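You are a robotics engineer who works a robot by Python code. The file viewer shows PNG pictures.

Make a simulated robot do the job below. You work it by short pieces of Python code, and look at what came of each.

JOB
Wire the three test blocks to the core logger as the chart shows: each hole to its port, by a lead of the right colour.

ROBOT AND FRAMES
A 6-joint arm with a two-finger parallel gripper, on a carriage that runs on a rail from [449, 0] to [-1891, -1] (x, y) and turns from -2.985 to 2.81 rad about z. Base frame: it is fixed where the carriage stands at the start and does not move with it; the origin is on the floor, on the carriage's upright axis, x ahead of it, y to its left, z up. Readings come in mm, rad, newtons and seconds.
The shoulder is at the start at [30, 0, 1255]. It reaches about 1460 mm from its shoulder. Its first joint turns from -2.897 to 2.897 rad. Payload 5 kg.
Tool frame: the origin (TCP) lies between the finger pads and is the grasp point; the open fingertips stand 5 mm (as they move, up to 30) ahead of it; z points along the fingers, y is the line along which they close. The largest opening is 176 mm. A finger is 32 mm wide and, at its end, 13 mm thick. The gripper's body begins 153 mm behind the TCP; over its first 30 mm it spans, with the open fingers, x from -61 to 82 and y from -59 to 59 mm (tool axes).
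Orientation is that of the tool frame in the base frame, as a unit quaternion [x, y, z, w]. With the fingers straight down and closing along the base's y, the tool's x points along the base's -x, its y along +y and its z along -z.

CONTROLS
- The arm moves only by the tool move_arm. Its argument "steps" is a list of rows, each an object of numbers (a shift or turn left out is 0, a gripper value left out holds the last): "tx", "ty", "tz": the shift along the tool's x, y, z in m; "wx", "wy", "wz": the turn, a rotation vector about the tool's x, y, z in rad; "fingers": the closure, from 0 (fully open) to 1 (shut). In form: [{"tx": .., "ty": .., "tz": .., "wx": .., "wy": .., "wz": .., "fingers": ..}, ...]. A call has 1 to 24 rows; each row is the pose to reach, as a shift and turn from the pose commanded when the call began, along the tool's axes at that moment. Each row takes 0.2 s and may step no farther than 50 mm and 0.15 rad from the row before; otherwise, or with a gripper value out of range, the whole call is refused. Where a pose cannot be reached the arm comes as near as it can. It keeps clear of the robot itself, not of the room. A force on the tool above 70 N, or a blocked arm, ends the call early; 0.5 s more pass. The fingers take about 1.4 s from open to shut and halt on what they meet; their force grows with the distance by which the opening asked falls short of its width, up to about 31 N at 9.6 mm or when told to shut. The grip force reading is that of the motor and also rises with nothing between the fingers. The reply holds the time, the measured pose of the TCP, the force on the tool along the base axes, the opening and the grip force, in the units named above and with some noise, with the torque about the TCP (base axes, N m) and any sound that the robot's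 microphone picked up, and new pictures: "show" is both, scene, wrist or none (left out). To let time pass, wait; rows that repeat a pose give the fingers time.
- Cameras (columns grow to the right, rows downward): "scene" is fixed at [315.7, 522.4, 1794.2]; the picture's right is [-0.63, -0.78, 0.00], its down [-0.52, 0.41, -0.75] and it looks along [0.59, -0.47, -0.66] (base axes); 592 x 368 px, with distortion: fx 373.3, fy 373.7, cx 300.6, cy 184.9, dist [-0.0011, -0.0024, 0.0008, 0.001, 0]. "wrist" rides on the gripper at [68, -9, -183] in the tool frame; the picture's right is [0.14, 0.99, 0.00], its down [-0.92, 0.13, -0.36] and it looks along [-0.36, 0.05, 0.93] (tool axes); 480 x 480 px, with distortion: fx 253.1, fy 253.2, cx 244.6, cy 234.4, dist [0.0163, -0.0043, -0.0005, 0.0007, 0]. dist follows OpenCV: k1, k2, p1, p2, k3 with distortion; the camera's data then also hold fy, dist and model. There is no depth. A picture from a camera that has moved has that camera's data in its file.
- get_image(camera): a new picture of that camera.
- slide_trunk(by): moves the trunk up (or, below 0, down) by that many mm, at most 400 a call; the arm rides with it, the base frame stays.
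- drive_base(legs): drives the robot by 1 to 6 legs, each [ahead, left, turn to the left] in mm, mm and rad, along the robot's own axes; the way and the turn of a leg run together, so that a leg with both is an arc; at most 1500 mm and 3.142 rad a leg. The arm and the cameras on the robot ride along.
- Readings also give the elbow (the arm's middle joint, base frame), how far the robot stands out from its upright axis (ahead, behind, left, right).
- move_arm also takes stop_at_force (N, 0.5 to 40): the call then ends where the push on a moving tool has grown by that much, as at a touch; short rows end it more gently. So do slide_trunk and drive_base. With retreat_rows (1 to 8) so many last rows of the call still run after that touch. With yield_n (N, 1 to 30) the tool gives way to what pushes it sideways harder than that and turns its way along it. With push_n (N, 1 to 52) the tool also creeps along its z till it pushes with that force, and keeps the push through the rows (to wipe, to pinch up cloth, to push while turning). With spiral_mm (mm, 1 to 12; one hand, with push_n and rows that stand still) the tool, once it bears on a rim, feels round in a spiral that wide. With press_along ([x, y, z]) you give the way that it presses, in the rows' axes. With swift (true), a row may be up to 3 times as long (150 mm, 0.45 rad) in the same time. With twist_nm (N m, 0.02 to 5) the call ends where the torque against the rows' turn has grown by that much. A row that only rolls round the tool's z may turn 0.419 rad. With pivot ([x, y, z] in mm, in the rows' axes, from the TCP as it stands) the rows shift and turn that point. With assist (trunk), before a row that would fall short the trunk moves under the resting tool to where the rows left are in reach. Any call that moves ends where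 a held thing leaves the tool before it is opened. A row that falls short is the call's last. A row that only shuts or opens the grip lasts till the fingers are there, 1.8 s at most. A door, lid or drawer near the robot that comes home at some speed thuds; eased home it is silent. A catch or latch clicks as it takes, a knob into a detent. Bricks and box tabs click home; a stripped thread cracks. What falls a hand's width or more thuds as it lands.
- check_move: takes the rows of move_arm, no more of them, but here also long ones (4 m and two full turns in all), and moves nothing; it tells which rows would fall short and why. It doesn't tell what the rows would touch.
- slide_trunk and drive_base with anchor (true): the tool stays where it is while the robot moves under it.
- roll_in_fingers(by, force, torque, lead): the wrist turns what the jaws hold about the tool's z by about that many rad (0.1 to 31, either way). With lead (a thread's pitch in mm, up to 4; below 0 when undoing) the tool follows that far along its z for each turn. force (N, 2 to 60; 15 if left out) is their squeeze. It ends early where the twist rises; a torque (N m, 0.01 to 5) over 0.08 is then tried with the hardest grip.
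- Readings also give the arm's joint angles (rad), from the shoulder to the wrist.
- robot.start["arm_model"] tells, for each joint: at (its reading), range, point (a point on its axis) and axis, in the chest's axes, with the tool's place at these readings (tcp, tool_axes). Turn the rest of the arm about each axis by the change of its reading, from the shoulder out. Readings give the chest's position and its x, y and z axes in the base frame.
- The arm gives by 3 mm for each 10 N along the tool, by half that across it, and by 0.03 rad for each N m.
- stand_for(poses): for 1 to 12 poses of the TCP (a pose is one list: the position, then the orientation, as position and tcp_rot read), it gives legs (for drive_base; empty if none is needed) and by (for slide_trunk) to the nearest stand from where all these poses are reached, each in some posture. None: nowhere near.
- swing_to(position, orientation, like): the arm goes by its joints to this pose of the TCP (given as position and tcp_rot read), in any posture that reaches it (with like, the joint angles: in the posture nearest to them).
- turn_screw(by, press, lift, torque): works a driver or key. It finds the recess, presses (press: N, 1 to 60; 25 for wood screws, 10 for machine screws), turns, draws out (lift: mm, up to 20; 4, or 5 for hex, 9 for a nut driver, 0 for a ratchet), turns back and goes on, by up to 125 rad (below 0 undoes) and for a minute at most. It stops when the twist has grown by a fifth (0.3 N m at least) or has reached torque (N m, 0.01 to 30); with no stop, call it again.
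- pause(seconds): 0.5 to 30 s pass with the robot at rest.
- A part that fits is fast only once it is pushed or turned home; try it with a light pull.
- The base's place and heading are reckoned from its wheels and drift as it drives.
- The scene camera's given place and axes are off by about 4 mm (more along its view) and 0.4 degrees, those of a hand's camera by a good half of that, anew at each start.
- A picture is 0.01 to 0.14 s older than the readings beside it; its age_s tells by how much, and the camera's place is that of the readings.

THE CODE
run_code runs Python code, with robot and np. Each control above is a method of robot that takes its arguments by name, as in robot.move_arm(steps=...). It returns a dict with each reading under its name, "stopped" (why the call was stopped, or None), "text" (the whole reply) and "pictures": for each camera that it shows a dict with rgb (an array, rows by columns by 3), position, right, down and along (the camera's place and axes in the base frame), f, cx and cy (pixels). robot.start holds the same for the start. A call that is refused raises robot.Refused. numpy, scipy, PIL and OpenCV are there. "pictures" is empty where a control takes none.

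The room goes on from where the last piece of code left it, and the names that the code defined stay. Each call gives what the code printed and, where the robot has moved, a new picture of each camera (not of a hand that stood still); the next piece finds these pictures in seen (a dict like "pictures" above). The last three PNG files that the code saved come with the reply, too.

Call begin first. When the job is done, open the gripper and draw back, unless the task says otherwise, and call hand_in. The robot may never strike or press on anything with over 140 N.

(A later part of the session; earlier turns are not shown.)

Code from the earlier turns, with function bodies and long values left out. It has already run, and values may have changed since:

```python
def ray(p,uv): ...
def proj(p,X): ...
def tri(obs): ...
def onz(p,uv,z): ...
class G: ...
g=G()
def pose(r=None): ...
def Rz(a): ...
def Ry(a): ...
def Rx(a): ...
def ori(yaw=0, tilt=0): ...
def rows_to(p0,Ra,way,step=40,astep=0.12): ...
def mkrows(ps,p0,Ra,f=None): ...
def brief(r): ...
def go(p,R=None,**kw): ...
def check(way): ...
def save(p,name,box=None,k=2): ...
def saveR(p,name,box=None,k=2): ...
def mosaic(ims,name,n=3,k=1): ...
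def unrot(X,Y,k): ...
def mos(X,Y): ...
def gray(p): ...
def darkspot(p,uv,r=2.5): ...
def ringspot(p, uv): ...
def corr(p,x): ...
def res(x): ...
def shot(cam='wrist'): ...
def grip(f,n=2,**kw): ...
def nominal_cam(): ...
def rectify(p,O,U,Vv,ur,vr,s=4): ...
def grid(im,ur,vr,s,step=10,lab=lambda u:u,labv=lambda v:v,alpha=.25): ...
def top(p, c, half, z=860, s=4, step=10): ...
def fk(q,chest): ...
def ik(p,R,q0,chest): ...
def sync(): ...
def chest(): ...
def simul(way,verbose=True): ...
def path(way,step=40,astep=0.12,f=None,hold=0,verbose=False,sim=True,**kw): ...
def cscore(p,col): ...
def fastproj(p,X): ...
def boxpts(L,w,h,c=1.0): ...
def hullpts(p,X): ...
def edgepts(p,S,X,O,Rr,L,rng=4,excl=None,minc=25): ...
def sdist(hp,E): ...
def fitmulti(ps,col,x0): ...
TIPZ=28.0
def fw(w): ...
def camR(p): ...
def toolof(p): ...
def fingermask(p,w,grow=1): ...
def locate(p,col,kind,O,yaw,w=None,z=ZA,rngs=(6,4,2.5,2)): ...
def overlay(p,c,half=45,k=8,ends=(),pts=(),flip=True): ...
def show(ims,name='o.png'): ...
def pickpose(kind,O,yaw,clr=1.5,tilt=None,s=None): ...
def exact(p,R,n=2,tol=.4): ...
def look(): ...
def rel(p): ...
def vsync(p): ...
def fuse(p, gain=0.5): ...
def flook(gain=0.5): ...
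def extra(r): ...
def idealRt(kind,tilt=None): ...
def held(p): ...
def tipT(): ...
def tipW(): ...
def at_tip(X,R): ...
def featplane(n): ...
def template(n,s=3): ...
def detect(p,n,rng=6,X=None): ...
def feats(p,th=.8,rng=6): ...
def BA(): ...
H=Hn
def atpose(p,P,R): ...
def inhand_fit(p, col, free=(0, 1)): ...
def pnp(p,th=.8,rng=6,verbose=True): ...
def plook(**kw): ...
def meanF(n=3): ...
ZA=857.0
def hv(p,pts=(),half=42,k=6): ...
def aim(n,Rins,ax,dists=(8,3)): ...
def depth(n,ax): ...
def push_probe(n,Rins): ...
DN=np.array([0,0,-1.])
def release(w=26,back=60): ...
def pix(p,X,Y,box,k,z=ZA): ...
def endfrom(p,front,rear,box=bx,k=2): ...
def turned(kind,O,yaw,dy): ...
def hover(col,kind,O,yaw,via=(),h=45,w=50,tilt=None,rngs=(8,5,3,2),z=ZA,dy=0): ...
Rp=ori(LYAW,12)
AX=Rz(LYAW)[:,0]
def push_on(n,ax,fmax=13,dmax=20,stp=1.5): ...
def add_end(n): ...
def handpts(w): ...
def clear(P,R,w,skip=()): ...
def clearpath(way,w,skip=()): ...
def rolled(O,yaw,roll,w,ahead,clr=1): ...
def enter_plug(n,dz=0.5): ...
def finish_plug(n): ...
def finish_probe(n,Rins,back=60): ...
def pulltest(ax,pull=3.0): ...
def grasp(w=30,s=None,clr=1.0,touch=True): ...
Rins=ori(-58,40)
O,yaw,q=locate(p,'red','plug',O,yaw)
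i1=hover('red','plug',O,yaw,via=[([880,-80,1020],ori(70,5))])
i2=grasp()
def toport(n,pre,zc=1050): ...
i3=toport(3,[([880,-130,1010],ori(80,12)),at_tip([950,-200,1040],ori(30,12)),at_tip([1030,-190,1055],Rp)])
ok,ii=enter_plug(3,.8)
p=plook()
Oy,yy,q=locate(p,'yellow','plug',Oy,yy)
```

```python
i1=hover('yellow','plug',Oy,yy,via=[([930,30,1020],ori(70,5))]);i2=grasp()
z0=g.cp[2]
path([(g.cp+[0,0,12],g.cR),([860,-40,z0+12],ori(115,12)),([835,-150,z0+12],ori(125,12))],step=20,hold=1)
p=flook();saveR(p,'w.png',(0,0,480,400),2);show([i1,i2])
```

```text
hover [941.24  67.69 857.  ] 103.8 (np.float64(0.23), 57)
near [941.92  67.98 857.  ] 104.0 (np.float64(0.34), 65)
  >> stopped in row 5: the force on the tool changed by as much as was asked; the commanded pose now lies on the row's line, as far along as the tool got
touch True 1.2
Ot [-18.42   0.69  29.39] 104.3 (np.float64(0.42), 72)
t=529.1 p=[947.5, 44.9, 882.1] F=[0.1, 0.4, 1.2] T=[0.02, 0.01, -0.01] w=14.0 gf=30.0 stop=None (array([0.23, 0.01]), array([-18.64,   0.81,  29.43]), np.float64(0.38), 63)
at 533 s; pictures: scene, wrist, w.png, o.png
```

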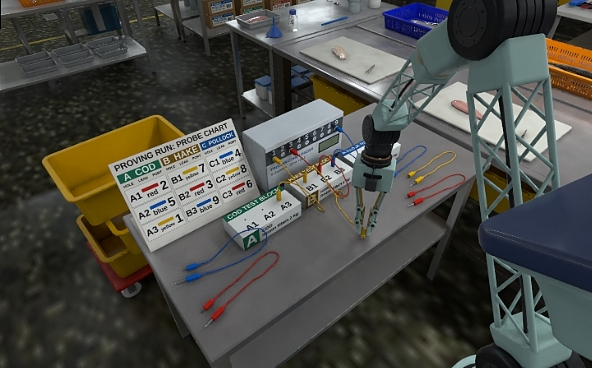

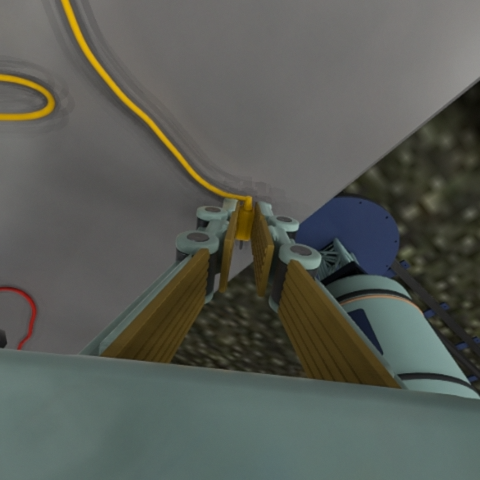

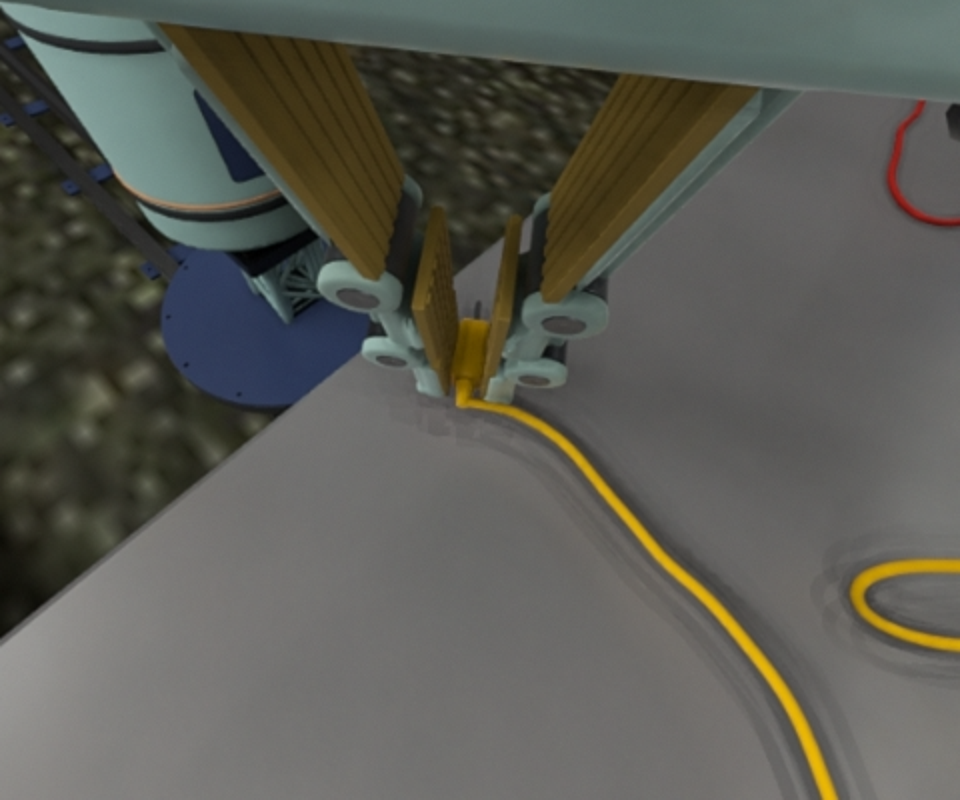

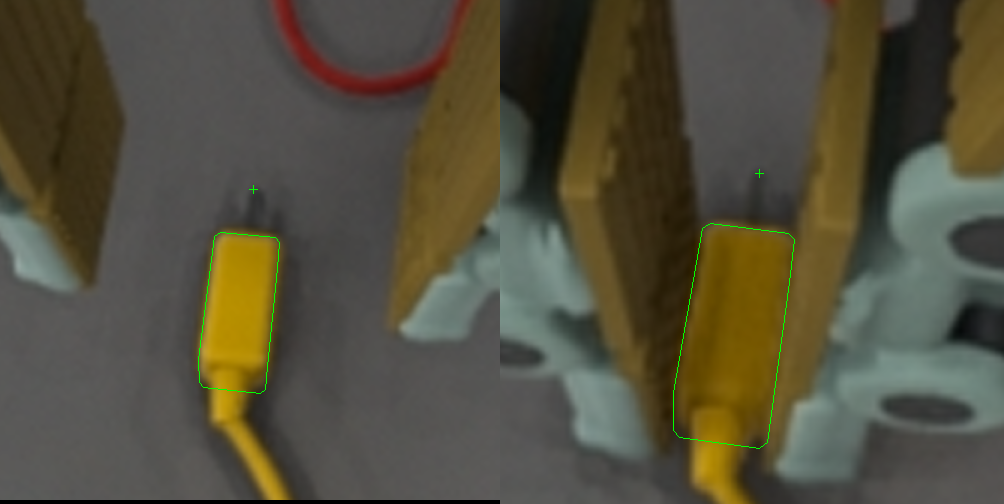

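```python
go(g.cp+[10,0,60],step=20)
i3=toport(7,[([870,-160,1030],ori(70,12)),at_tip([920,-170,1050],Rp),at_tip([1030,-240,1060],Rp)],1055)
show([i3]);saveR(flook(0),'w.png',(0,0,480,400),2)
```

```text
clear (('eB3', np.float64(32.0)), np.float64(78.1))
pnp ['C1', 'C2', 'C3', 2, 4, 7] [ 0.06 -0.16  0.11  0.22 -1.08 -4.04] res 0.28
t=542.4 p=[1142.5, -283.5, 1025.0] F=[-0.3, 0.8, 0.2] T=[0.01, -0.01, 0.02] w=14.0 gf=30.6 stop=None [-22.04   0.     0.65]
at 543 s; pictures: scene, wrist, o.png, w.png
```

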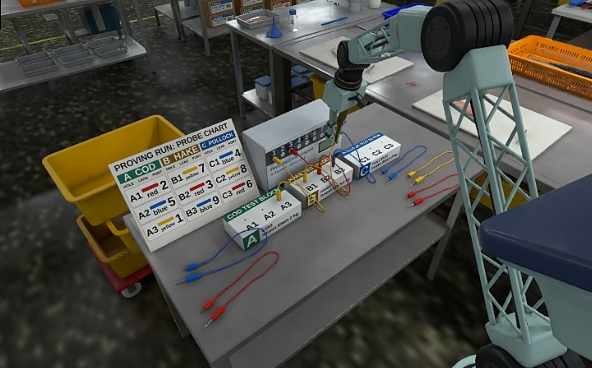

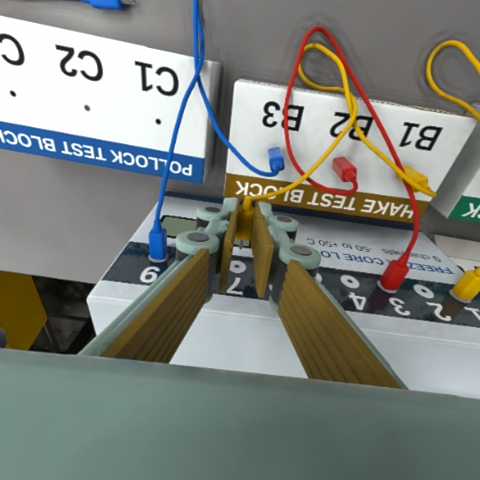

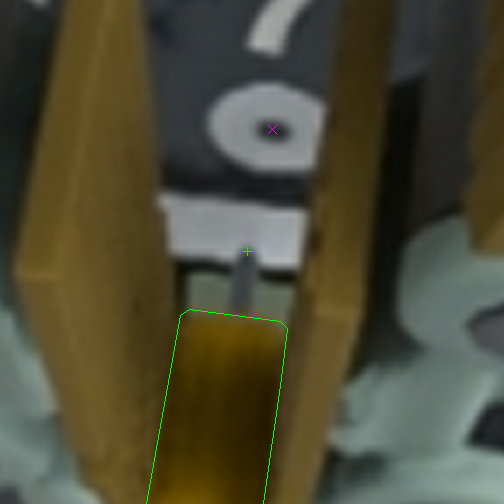

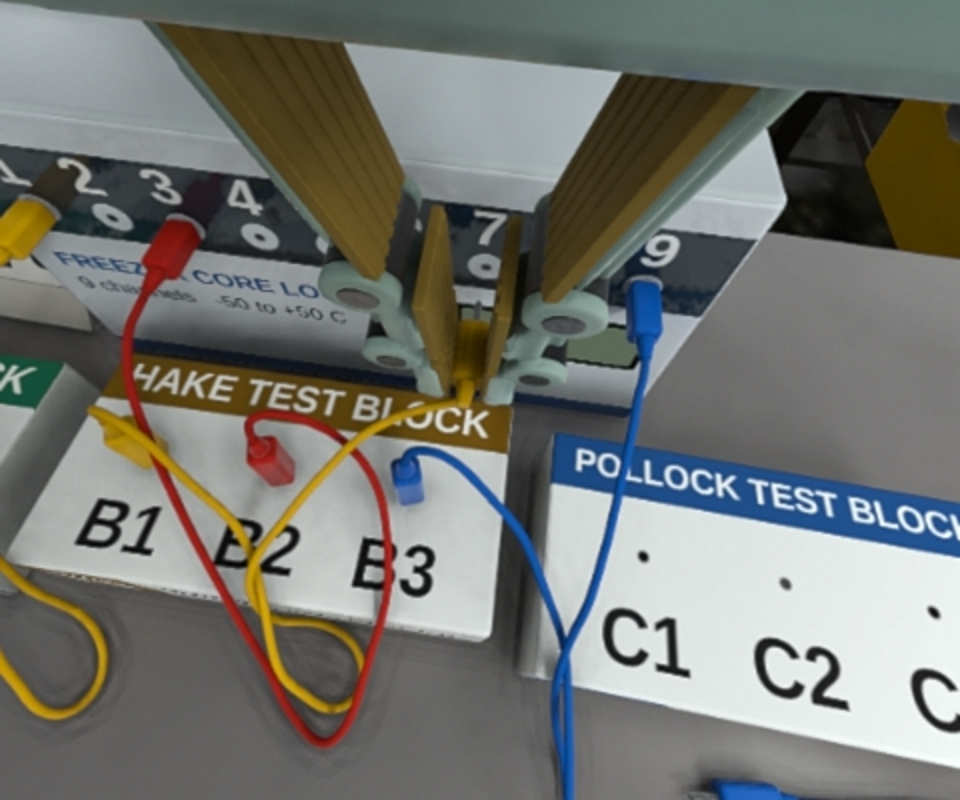

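```python
ok,ii=enter_plug(7,1.3);show(ii);assert ok
finish_plug(7)
path([([1040,-330,1110],ori(0,12)),([950,-500,1050],ori(0,0))],hold=1,f=fw(170))
p=plook();show([top(p,(950,-520),(170,230),857,2.5,20)],'t.png')
```

```text
aim 10 [-9.26  0.5   1.85]
 aim 4 [-4.24 -0.25  1.13]
   -1.0 [ 0.46 -0.31  0.11];   0.5 [-0.17  1.38 -0.02];   2.0 [-1.06  0.74  0.14];   3.5 [-1.82 -0.12  0.14];   5.0 [-1.81  0.8  -0.42];   6.5 [-1.98  1.25 -0.49];   8.0 [-3.29  0.35 -0.38];
 seen [6.25 0.25 1.59]
   9.5 [-6.    0.75 -1.32];   11.0 [-7.8   0.61  0.65];   12.5 [-6.44  1.55  0.39];  >> heard: snap
   14.0 [-6.79  0.34 -1.19];   15.5 [-8.06  0.   -1.19];   17.0 [-14.67   3.04  -0.58];
 snap True [1177.5, -284.1, 1026.3]
 pull 4.0 moved 0.3
 reseat 7.5
 released t=570.1 p=[1170.8, -284.2, 1079.4] F=[0.8, -1.3, -0.3] T=[0.01, 0.0, -0.02] w=22.6 gf=0.0 stop=None
pnp ['C1', 'C2', 'C3'] [-0.22  0.09 -0.27 -0.66 -1.13 -1.02] res 0.12
at 573 s; pictures: scene, wrist, o.png, t.png
```

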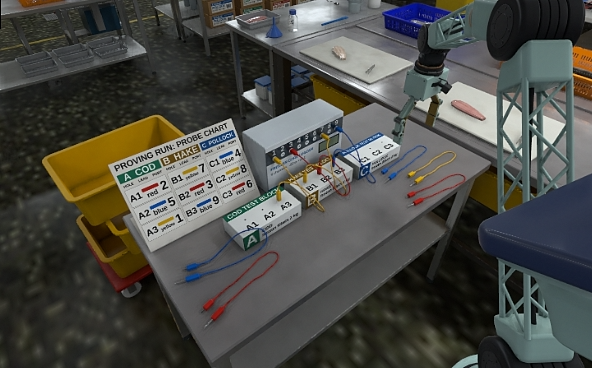

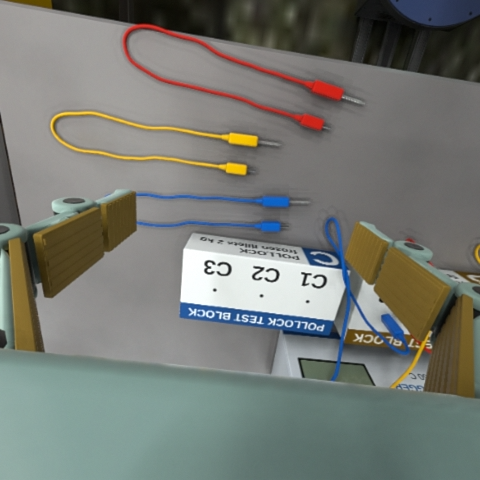

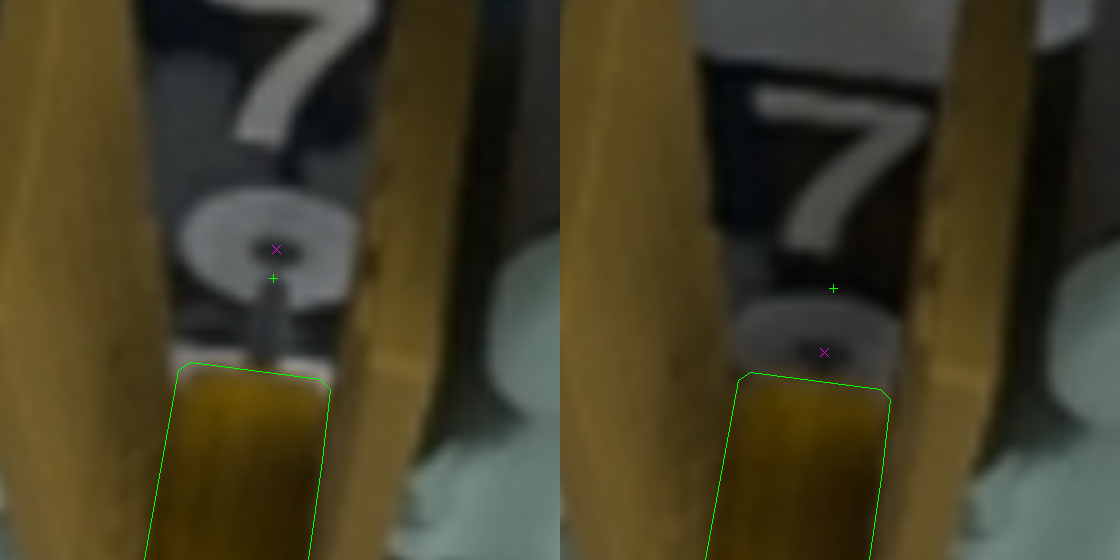

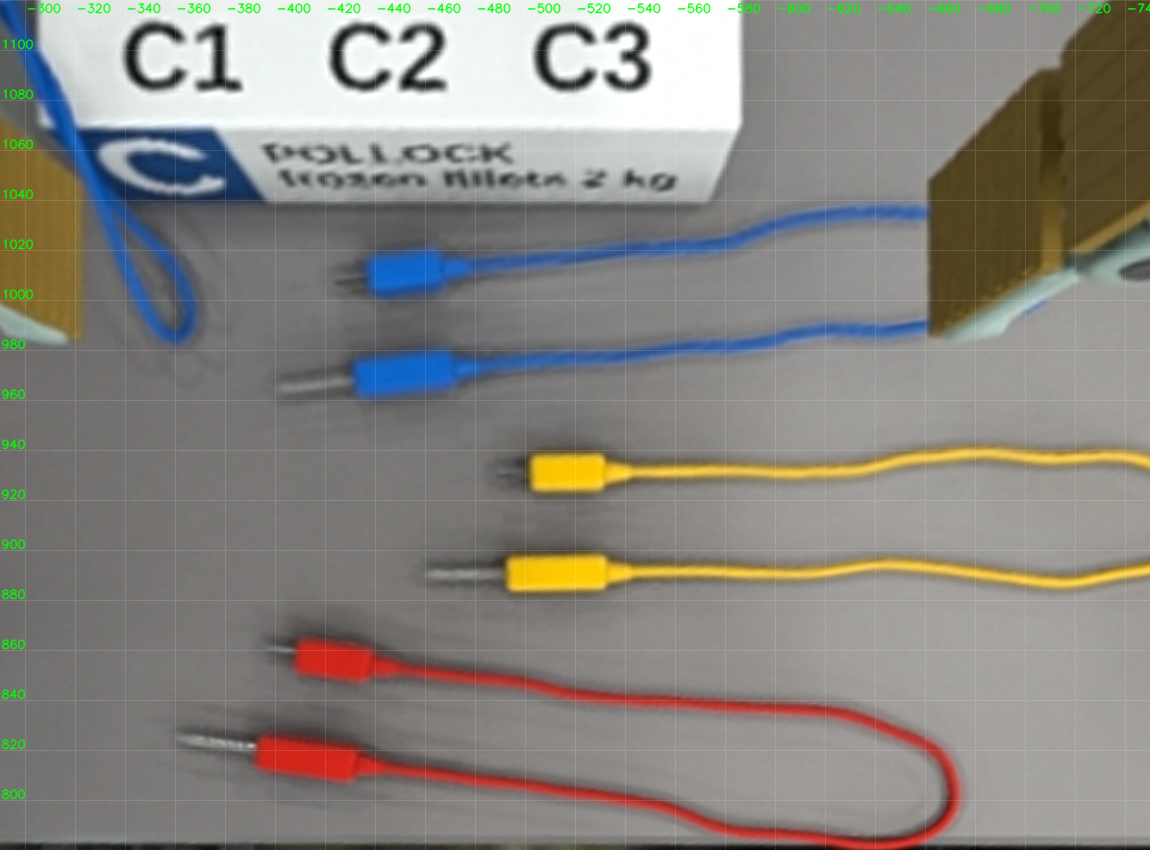

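```python
P,R=pickpose('probe',np.array([969,-432,ZA]),95,tilt=20,s=27)
print(clear(P,R,30),clear(P+[0,0,45],R,50))
i1=hover('blue','probe',(969,-432),95,via=[([930,-480,1020],ori(-85,-10))],tilt=20);i2=grasp()
z0=g.cp[2]
path([(g.cp+[0,0,45],g.cR),([880,-340,z0+50],g.cR),([860,-200,z0+30],ori(-80,-20)),([855,-170,z0+10],ori(-80,-20))],step=20,hold=1)
go(g.cp+[0,0,-12],step=3,stop_at_force=3);grip(fw(30));go(g.cp+[0,0,70],step=20)
path([([900,-330,1040],ori(0,0))],f=fw(150),hold=1);p=plook()
show([top(p,(930,-350),(150,250),857,2.2,20)],'t.png')
```

```text
('C', np.float64(25.1), np.float64(2.0)) ('C', np.float64(20.2), np.float64(47.0))
hover [ 968.75 -434.08  857.  ] 96.9 (np.float64(0.12), 75)
near [ 968.73 -433.01  857.  ] 96.6 (np.float64(0.13), 83)
  >> stopped in row 5: the force on the tool changed by as much as was asked; the commanded pose now lies on the row's line, as far along as the tool got
touch True 0.8
Ot [11.15  1.07 31.71] 96.2 (np.float64(0.16), 89)
t=583.1 p=[970.4, -454.9, 884.4] F=[-0.6, 0.0, -0.2] T=[-0.03, 0.0, -0.02] w=13.8 gf=30.4 stop=None (array([ 0.09, -0.25]), array([11.24,  0.55, 31.74]), np.float64(0.17), 89)
  >> stopped in row 4: the force on the tool changed by as much as was asked; the commanded pose now lies on the row's line, as far along as the tool got
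pnp ['C1', 'C2', 'C3'] [-0.08  0.18 -0.42 -1.43 -1.88 -0.57] res 0.11
at 595 s; pictures: scene, wrist, t.png
```

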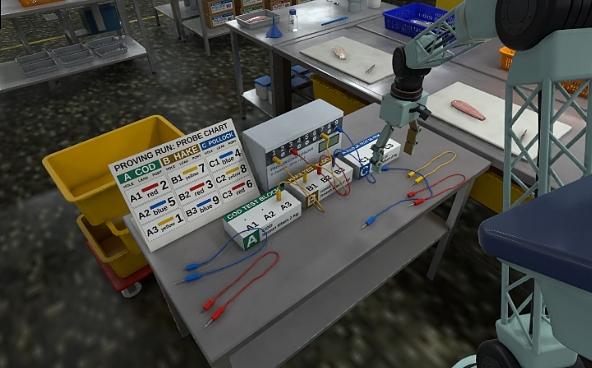

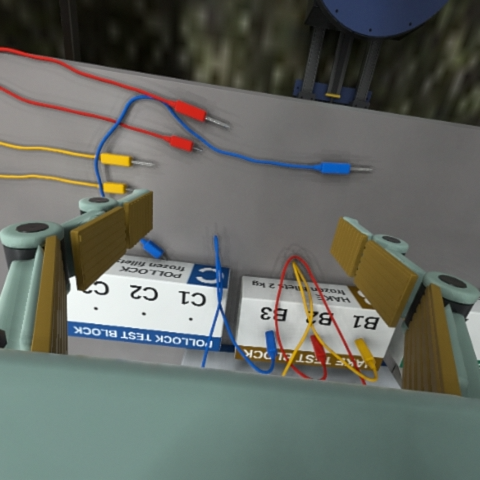

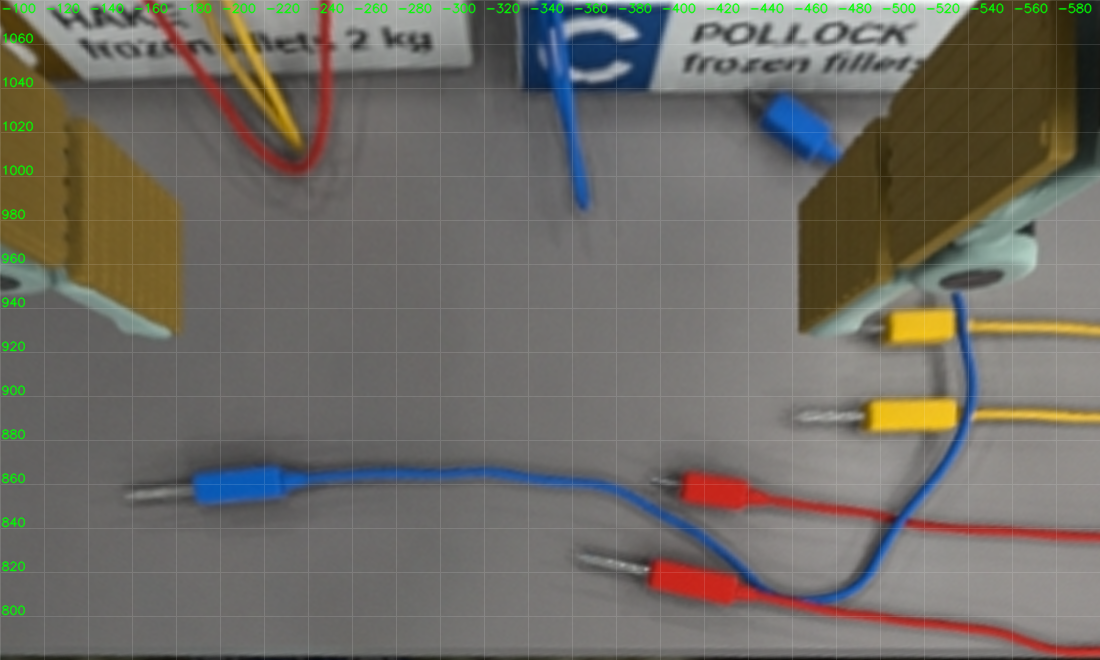

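```python
path([([960,-480,1020],ori(40,5)),([980,-520,945],ori(45,15))],f=fw(70),hold=2);p=plook()
Ob,yb,q=locate(p,'blue','plug',[1030,-445,ZA],57,70);print(Ob,yb,q)
show([top(p,(985,-495),(70,70),855,6,10)],'t.png')
```

```text
pnp ['C1', 'C2'] [-0.99 -0.4  -0.2   0.62 -3.54  1.59] res 0.14
[1030.26 -449.7   857.  ] 54.14758854366225 (np.float64(0.2), 46)
at 598 s; pictures: scene, wrist, t.png
```

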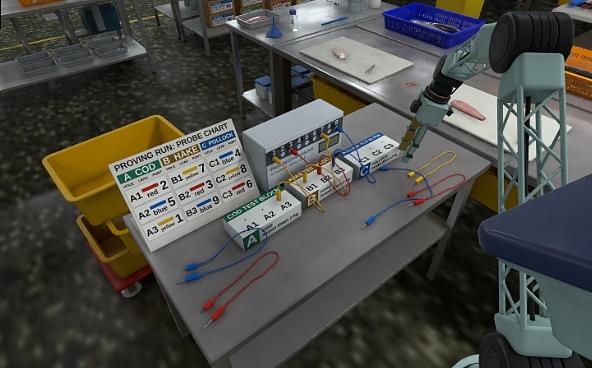

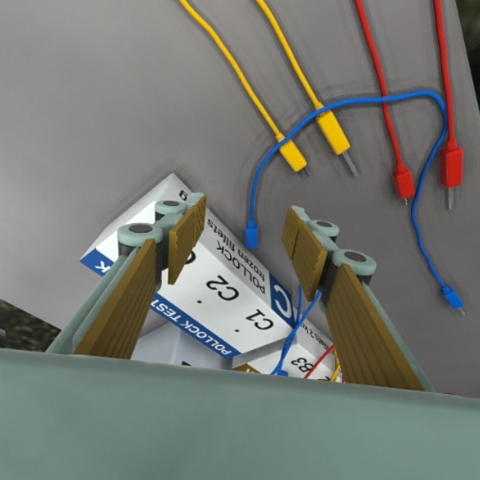

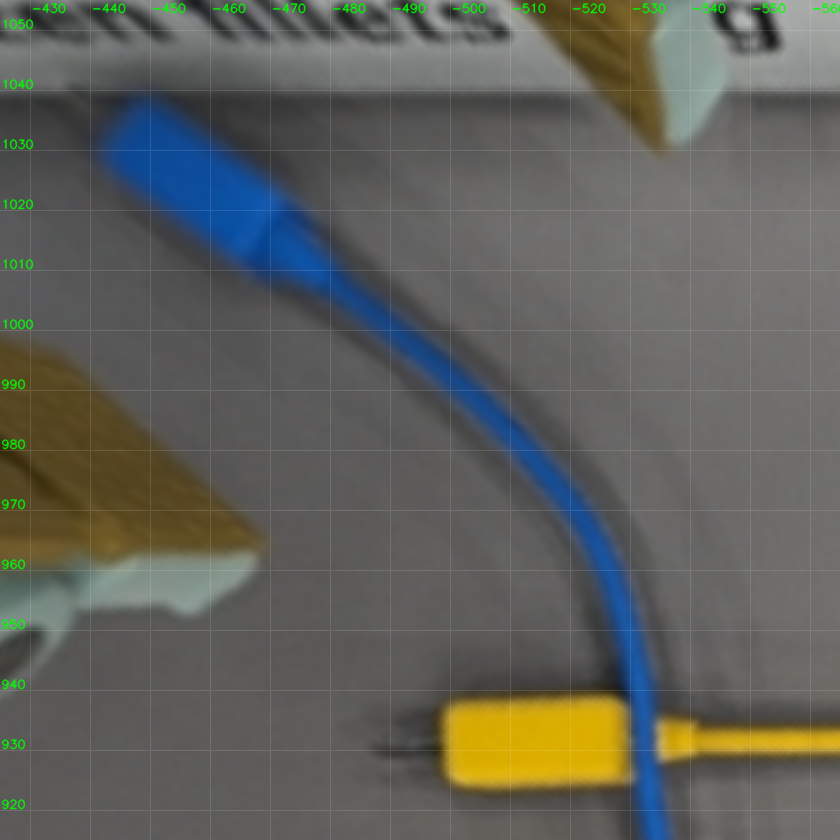

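```python
R=ori(48,6);C=np.array([987,-505,852.]);P=C-R@np.array([0,g.yoff,TIPZ])+[0,0,1.7]
print(clear(P,R,20))
go(P+[0,0,30],R,f=fw(20),hold=2)
r=go(P,R,step=3,stop_at_force=3);print(r['halt'],g.cp-P)
p0=flook(.3);r=grip(fw(-4) if False else 1.0);print(brief(r))
z0=g.cp[2]
go(g.cp+[-14,-6,4],step=6);go(g.cp+[-10,5,55],step=12)
p=flook();show([overlay(p0,(244,220),60,4),overlay(p,(244,220),60,4)])
```

```text
('C', np.float64(16.2), np.float64(2.0))
False [0. 0. 0.]
t=602.6 p=[985.4, -504.3, 881.5] F=[0.2, 0.2, 0.9] T=[-0.02, -0.04, 0.0] w=3.3 gf=30.1 stop=None
at 606 s; pictures: scene, wrist, o.png
```

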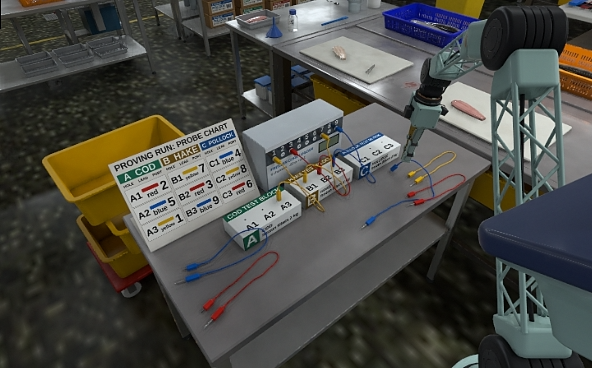

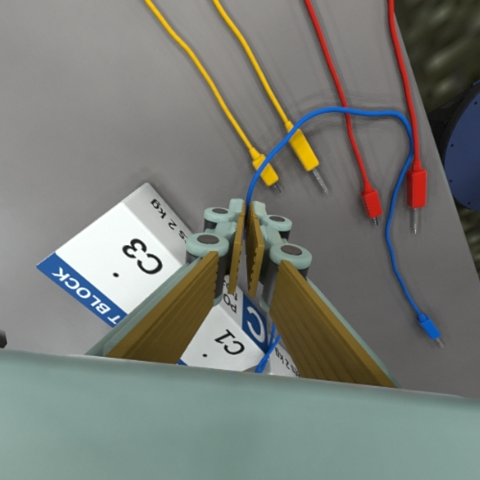

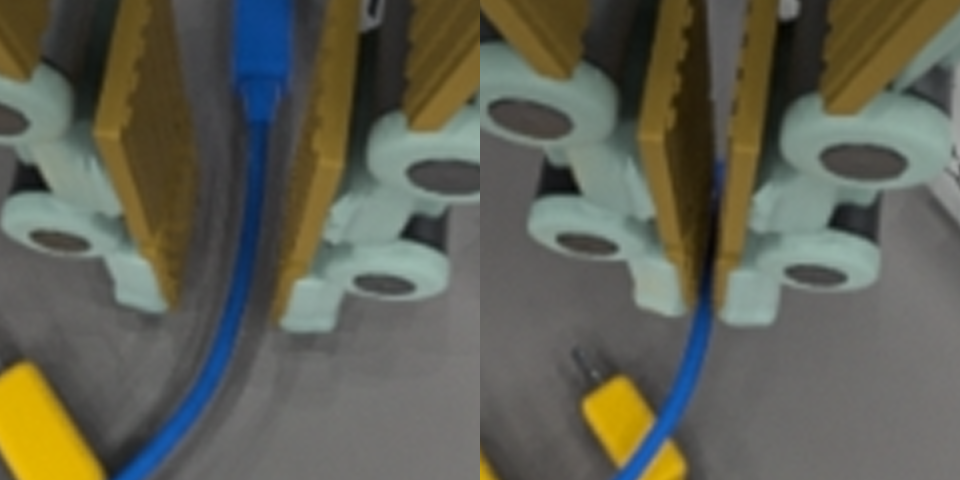

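```python
path([(g.cp+[-10,0,35],g.cR),([925,-400,z0+95],ori(90,6)),([915,-270,z0+90],ori(95,6)),([915,-270,z0+55],ori(95,6)),([917,-295,z0+25],ori(95,6)),([919,-315,z0+3],ori(95,6))],step=12,hold=1)
grip(fw(24));go(g.cp+[0,0,70],step=20)
path([([900,-300,1030],ori(0,0))],f=fw(160),hold=1);p=plook()
show([top(p,(920,-360),(150,250),857,2.2,20)],'t.png')
```

```text
pnp ['C1', 'C2', 'C3'] [ 0.07 -0.34 -0.11  1.61 -0.81 -0.42] res 0.09
at 619 s; pictures: scene, wrist, t.png
```

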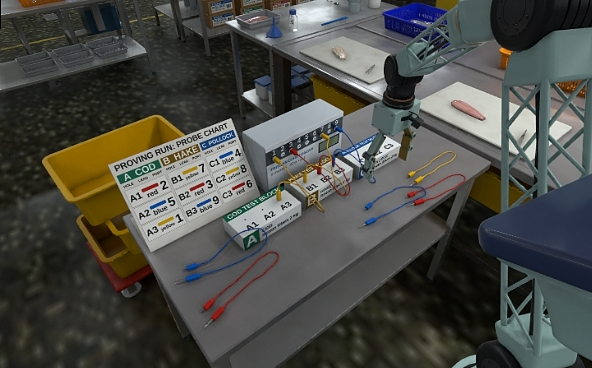

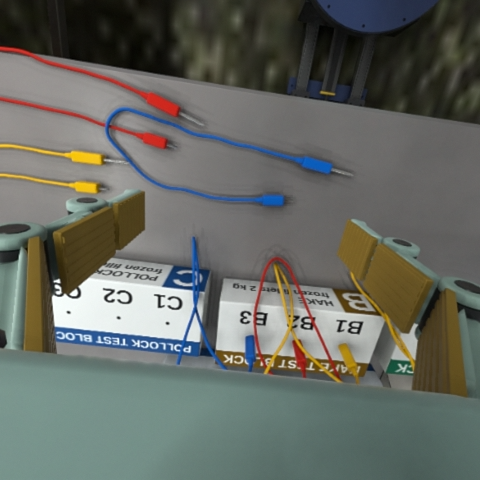

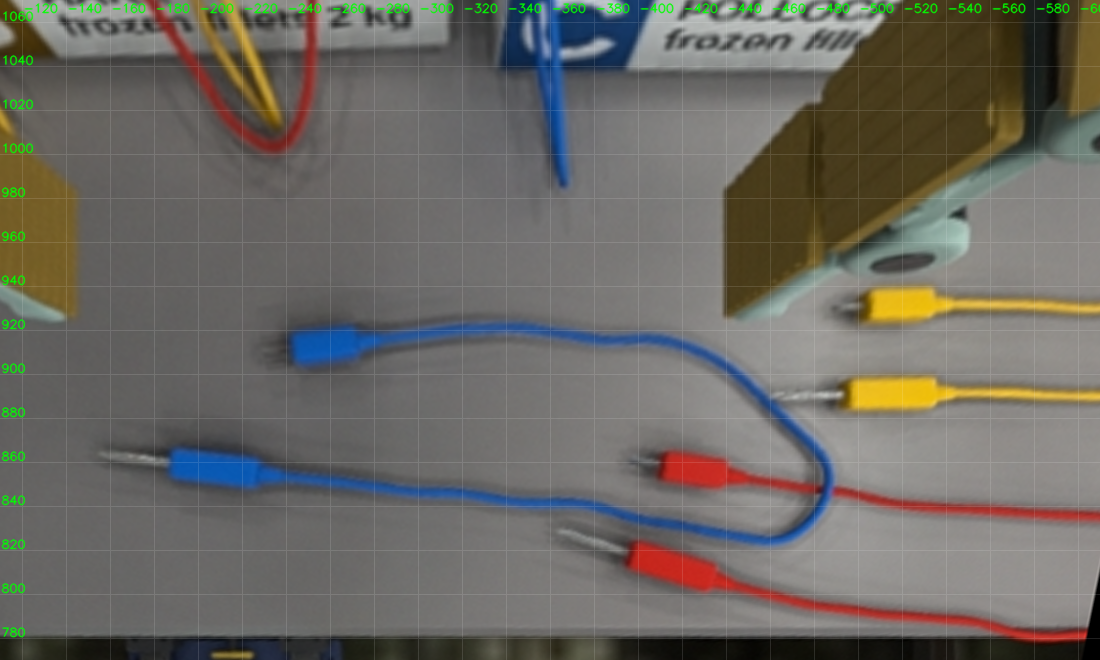

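```python
i1=hover('blue','probe',(860,-188),84,via=[([870,-220,1010],ori(-90,-10))]);i2=grasp()
go(g.cp+[0,0,70],step=20)
Rins=ori(25,40)
way=[at_tip([900,-260,965],ori(-75,-10)),at_tip([940,-350,975],ori(25,0)),at_tip([1000,-400,965],Rins),at_tip(H['C1']+[-25,-10,35],Rins),at_tip(H['C1']+[0,0,22],Rins)]
print(clearpath(way,14),clear(*at_tip(H['C1']+[0,0,-35],Rins),26));assert simul(way+[at_tip(H['C1']+[0,0,-35],Rins)])
path(way,step=20,astep=.1,hold=1)
p=plook();print(brief(g.last));show([i1,i2,hv(p,[H['C1']],42,6)])
```

```text
hover [ 859.12 -189.52  857.  ] 83.1 (np.float64(0.23), 75)
near [ 859.36 -189.19  857.  ] 82.9 (np.float64(0.17), 80)
  >> stopped in row 5: the force on the tool changed by as much as was asked; the commanded pose now lies on the row's line, as far along as the tool got
touch True 0.8
Ot [ 5.59  0.72 44.7 ] 82.5 (np.float64(0.24), 85)
t=629.5 p=[854.5, -227.7, 882.4] F=[0.4, -0.8, 0.2] T=[0.04, 0.0, 0.0] w=14.0 gf=31.0 stop=None (array([ 0.01, -0.11]), array([ 5.59,  0.69, 44.71]), np.float64(0.34), 88)
(('e9', np.float64(59.4)), np.float64(76.1)) ('C', np.float64(5.0), np.float64(70.0))
sim ok min [ 0.46  0.46  0.    1.67  0.    0.7  -2.  ] max [0.78 0.66 0.   1.89 1.11 1.23 0.73] 1.5158245029548805e-15
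pnp ['C1', 'C2', 'C3', 2, 8] [-0.16  0.25 -2.31  0.81 -3.5  -1.64] res 0.3
t=640.0 p=[1078.0, -396.6, 1010.6] F=[0.0, -0.3, -0.7] T=[0.01, 0.02, 0.03] w=13.9 gf=30.6 stop=None
at 640 s; pictures: scene, wrist, o.png
```

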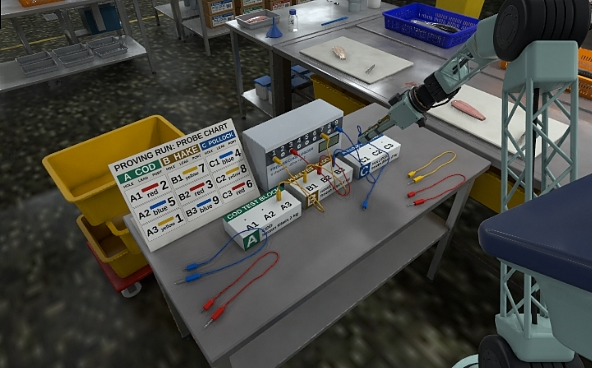

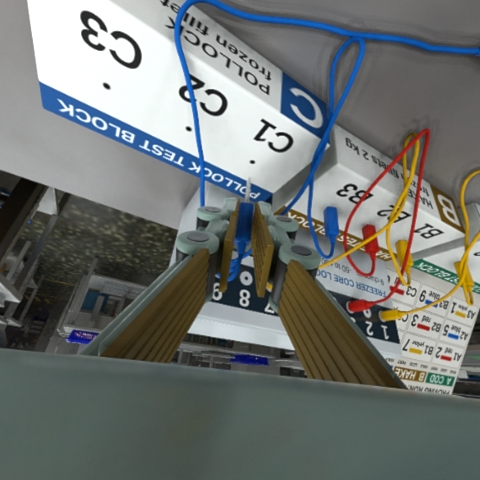

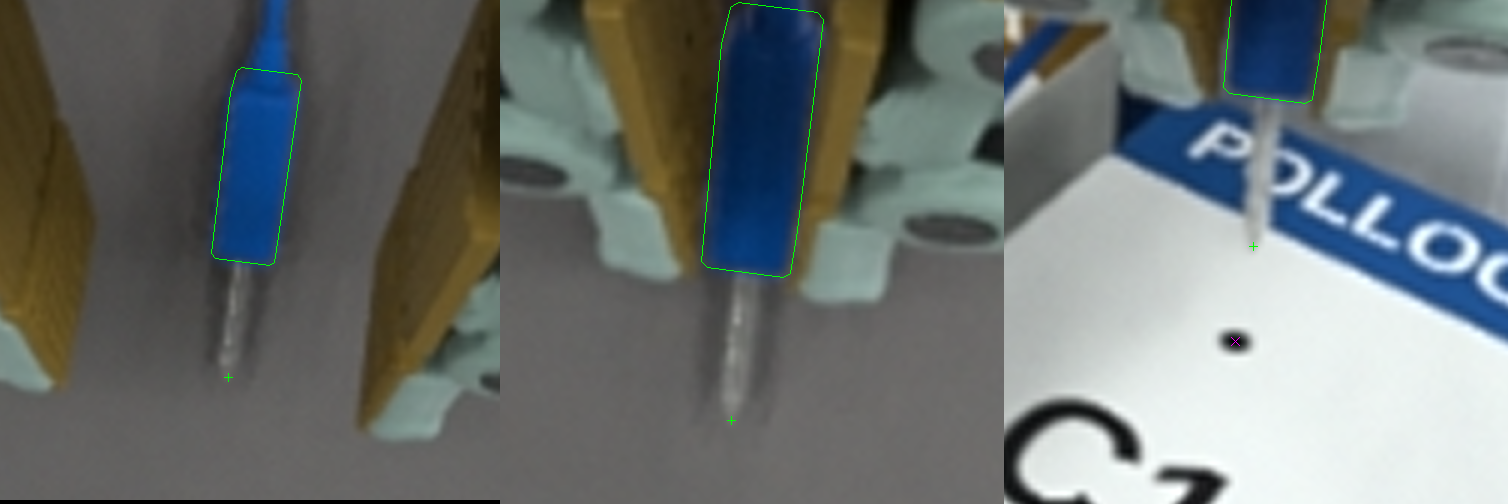

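```python
p=aim('C1',Rins,DN);show([hv(p,[H['C1']],30,8)])
finish_probe('C1',Rins)
path([(g.cp+[-30,-10,50],ori(25,15)),([950,-380,1060],ori(10,5))],hold=1,f=fw(160))
p=plook();saveR(p,'w.png',(0,0,480,400),2)
```

```text
pnp ['C1', 'C2', 'C3', 8] [-0.13 -0.5  -0.48  1.39 -1.17 -0.25] res 0.28
 aim 8 [-0.   -0.78  6.94]
pnp ['C1', 'C2', 'C3', 8] [ 0.14  0.22 -0.04  0.19  0.34 -1.64] res 0.23
 aim 3 [0.27 0.58 3.52]
 in 11.0 [-2.37 -1.1   2.34] False
   15.0 [-1.82 -1.95  2.4 ];   19.0 [-0.94 -0.77  4.11];   23.0 [-1.1   0.05  8.93];   27.0 [-1.28 -1.06  6.98];   29.0 [-0.36 -0.3   7.28];   31.0 [-0.52  0.25  7.53];  >> heard: snap
   33.0 [-1.49 -1.25  7.05];   35.0 [-0.58 -0.02  7.55];   37.0 [-0.64  0.71 12.19];   39.0 [-0.81 -0.26 19.48];
 snap True [1077.4, -396.6, 955.3]
 pull 2.7 moved 0.5
 reseat 6.8
 released t=669.2 p=[1043.5, -412.6, 999.0] F=[1.3, 0.2, -0.6] T=[0.04, 0.03, -0.01] w=25.9 gf=0.1 stop=None
pnp ['C2'] [ 0.15 -0.08  0.06  0.43  0.83  0.05] res 0.02
at 672 s; pictures: scene, wrist, o.png, w.png
```

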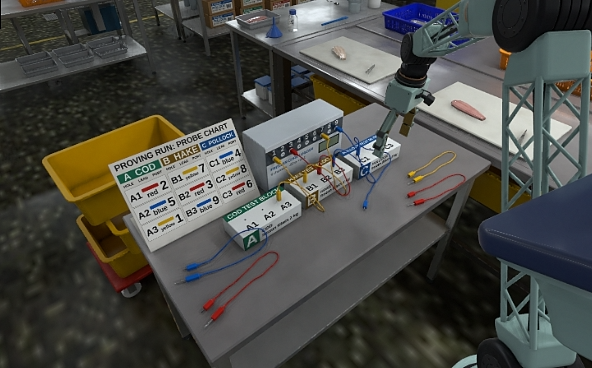

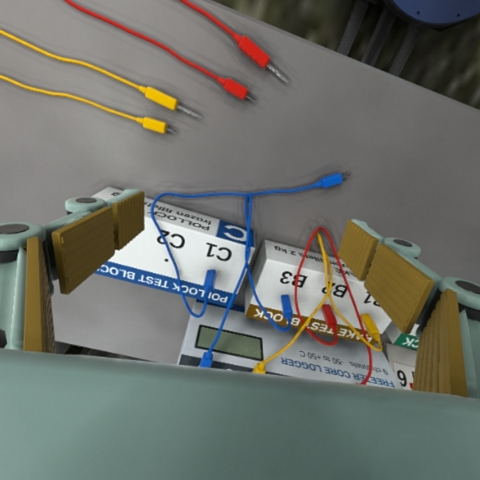

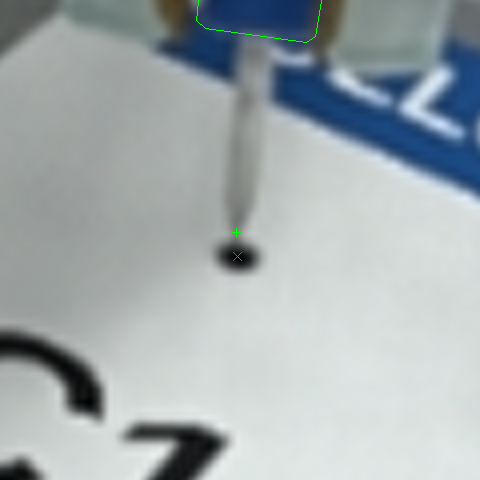

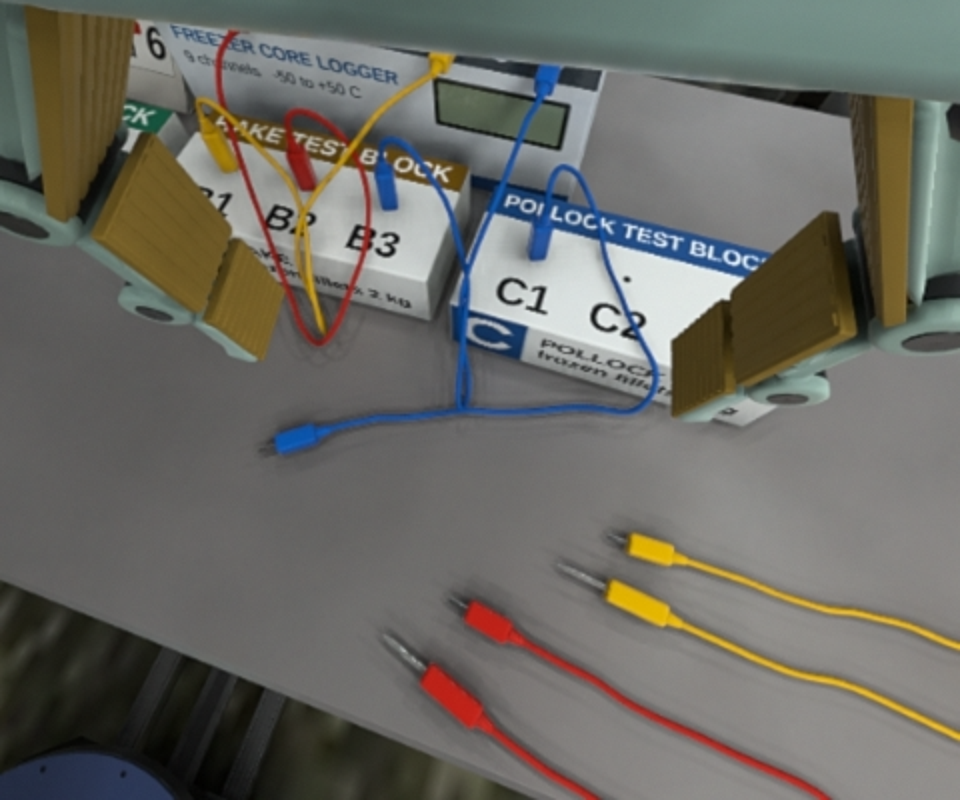

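```python
O,yaw=endfrom(p,(277,445),(318,433));O,yaw,q=locate(p,'blue','plug',O,yaw);print(O,yaw,q)
i1=hover('blue','plug',O,yaw,via=[([900,-280,1040],ori(70,5))]);i2=grasp()
path([(g.cp+[-5,0,12],g.cR),(g.cp+[-50,-15,30],g.cR)],step=15)
i3=toport(4,[([880,-230,1020],ori(80,12)),at_tip([930,-160,1050],Rp),at_tip([1030,-150,1060],Rp)],1055)
show([i1,i2,i3]);saveR(flook(0),'w.png',(0,0,480,400),2)
```

```text
[ 916.64 -241.92  857.  ] 125.76563443348627 (np.float64(0.22), 42)
hover [ 915.53 -243.    857.  ] 127.9 (np.float64(0.32), 57)
near [ 916.14 -242.94  857.  ] 127.7 (np.float64(0.31), 61)
  >> stopped in row 5: the force on the tool changed by as much as was asked; the commanded pose now lies on the row's line, as far along as the tool got
touch True -0.1
Ot [-18.8    0.99  29.47] 128.1 (np.float64(0.38), 65)
t=681.7 p=[931.5, -261.8, 882.4] F=[-0.4, -1.0, 0.2] T=[0.01, 0.04, 0.0] w=14.0 gf=30.4 stop=None (array([0.14, 0.01]), array([-18.94,   0.81,  29.5 ]), np.float64(0.26), 70)
clear (('e3', np.float64(11.0)), np.float64(38.9))
pnp [4, 6, 8] [ 0.07  0.1  -0.32 -0.35 -0.72  0.73] res 0.12
t=691.5 p=[1138.3, -171.4, 1027.6] F=[-0.1, -0.5, -0.7] T=[0.0, -0.04, -0.01] w=14.0 gf=31.1 stop=None [-22.13  -0.39   2.06]
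at 692 s; pictures: scene, wrist, o.png, w.png
```

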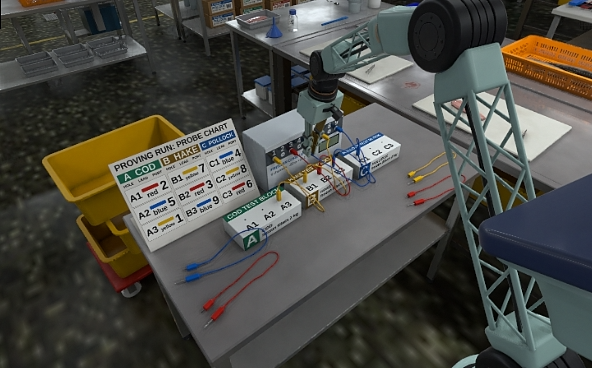

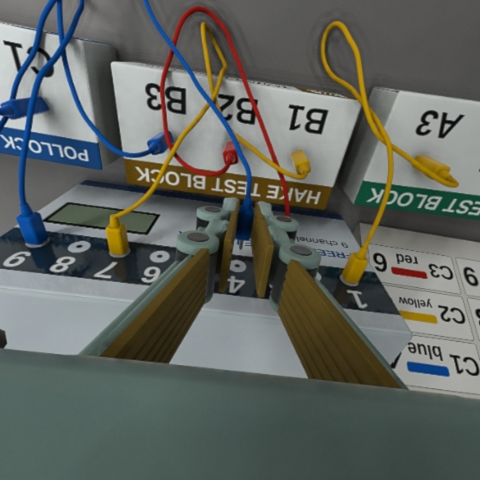

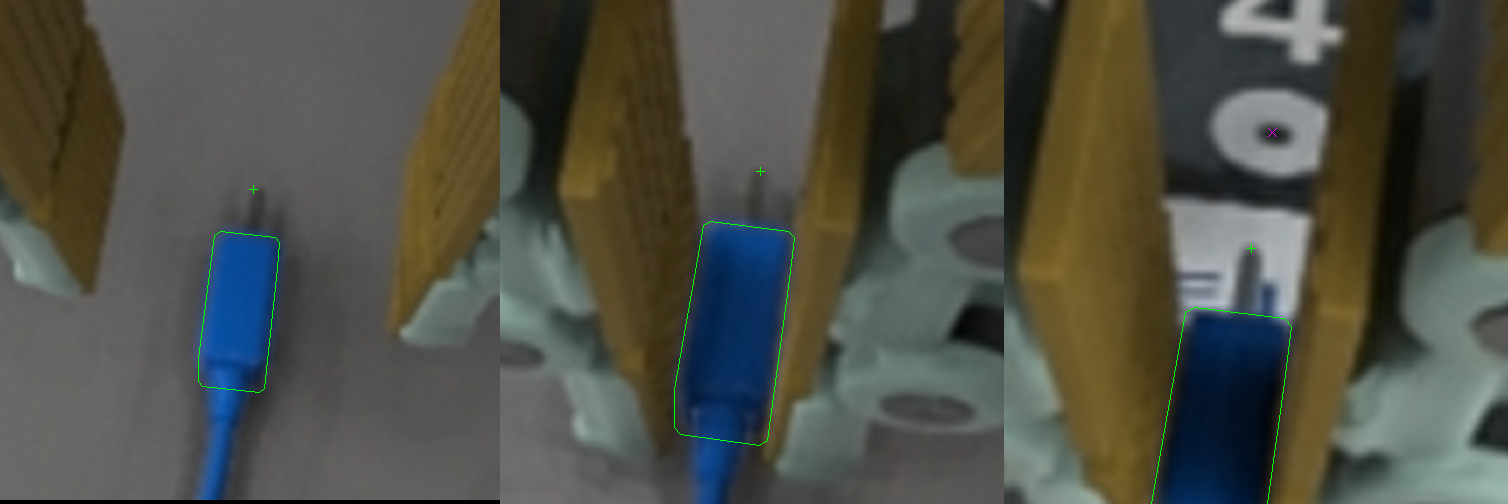

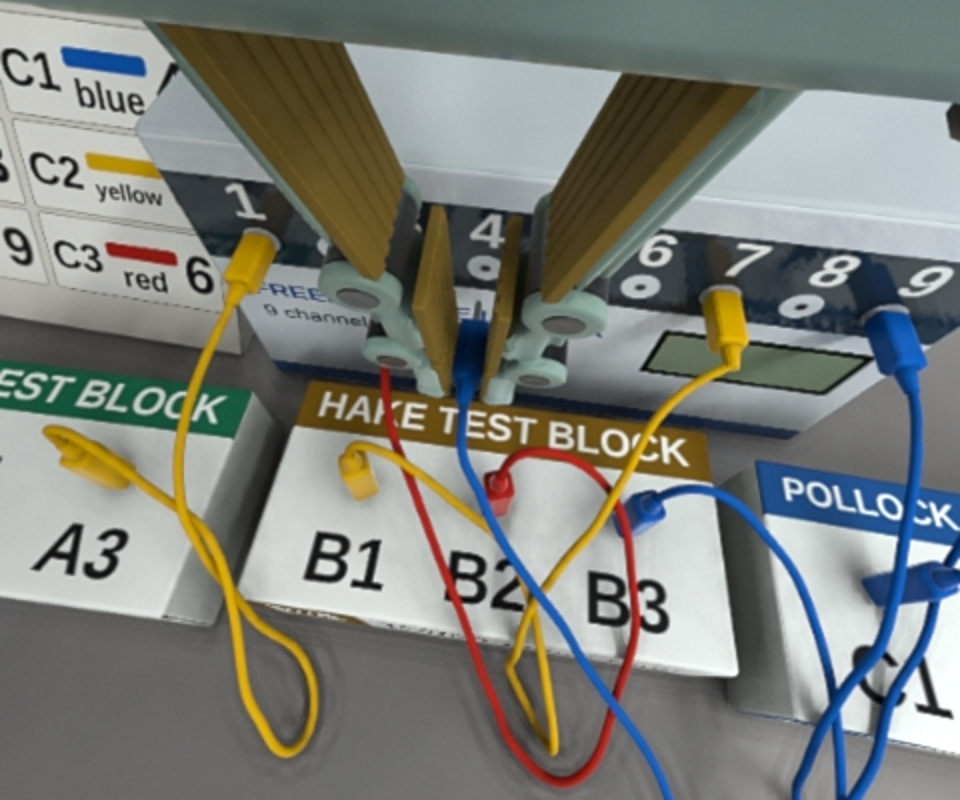

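```python
ok,ii=enter_plug(4,1.2);show(ii);assert ok
finish_plug(4)
path([([1040,-260,1110],ori(0,12)),([960,-480,1050],ori(0,5))],hold=1,f=fw(170))
p=plook();saveR(p,'w.png',(0,0,480,400),2)
```

```text
aim 10 [-10.51  -0.54   2.44]
 aim 4 [-3.72  0.41  0.91]
   -1.0 [-0.21 -0.11  0.01];   0.5 [-0.02  0.03 -0.02];   2.0 [-0.95  0.61  0.87];   3.5 [-1.82  2.74  0.9 ];   5.0 [-2.75  1.89  2.27];   6.5 [-1.91  1.86  2.27];   8.0 [-3.34  1.91  0.99];
 seen [6.11 0.49 1.55]
   9.5 [-6.23  1.95  1.18];   11.0 [-7.83  1.77  0.65];   12.5 [-6.69  0.14  2.39];  >> heard: snap
   14.0 [-7.08  0.42  0.84];   15.5 [-7.08  0.29  1.23];   17.0 [-12.59   0.09   2.1 ];   18.5 [-16.61  -0.65   2.08];
 snap True [1173.3, -168.0, 1025.9]
 pull 4.2 moved 0.3
 reseat 7.4
 released t=721.7 p=[1165.1, -169.0, 1081.6] F=[-0.5, 0.0, -0.2] T=[0.03, 0.02, 0.03] w=22.9 gf=0.0 stop=None
pnp ['C2', 'C3'] [-0.51 -0.24  0.03  1.25 -2.71  0.04] res 0.07
at 725 s; pictures: scene, wrist, o.png, w.png
```

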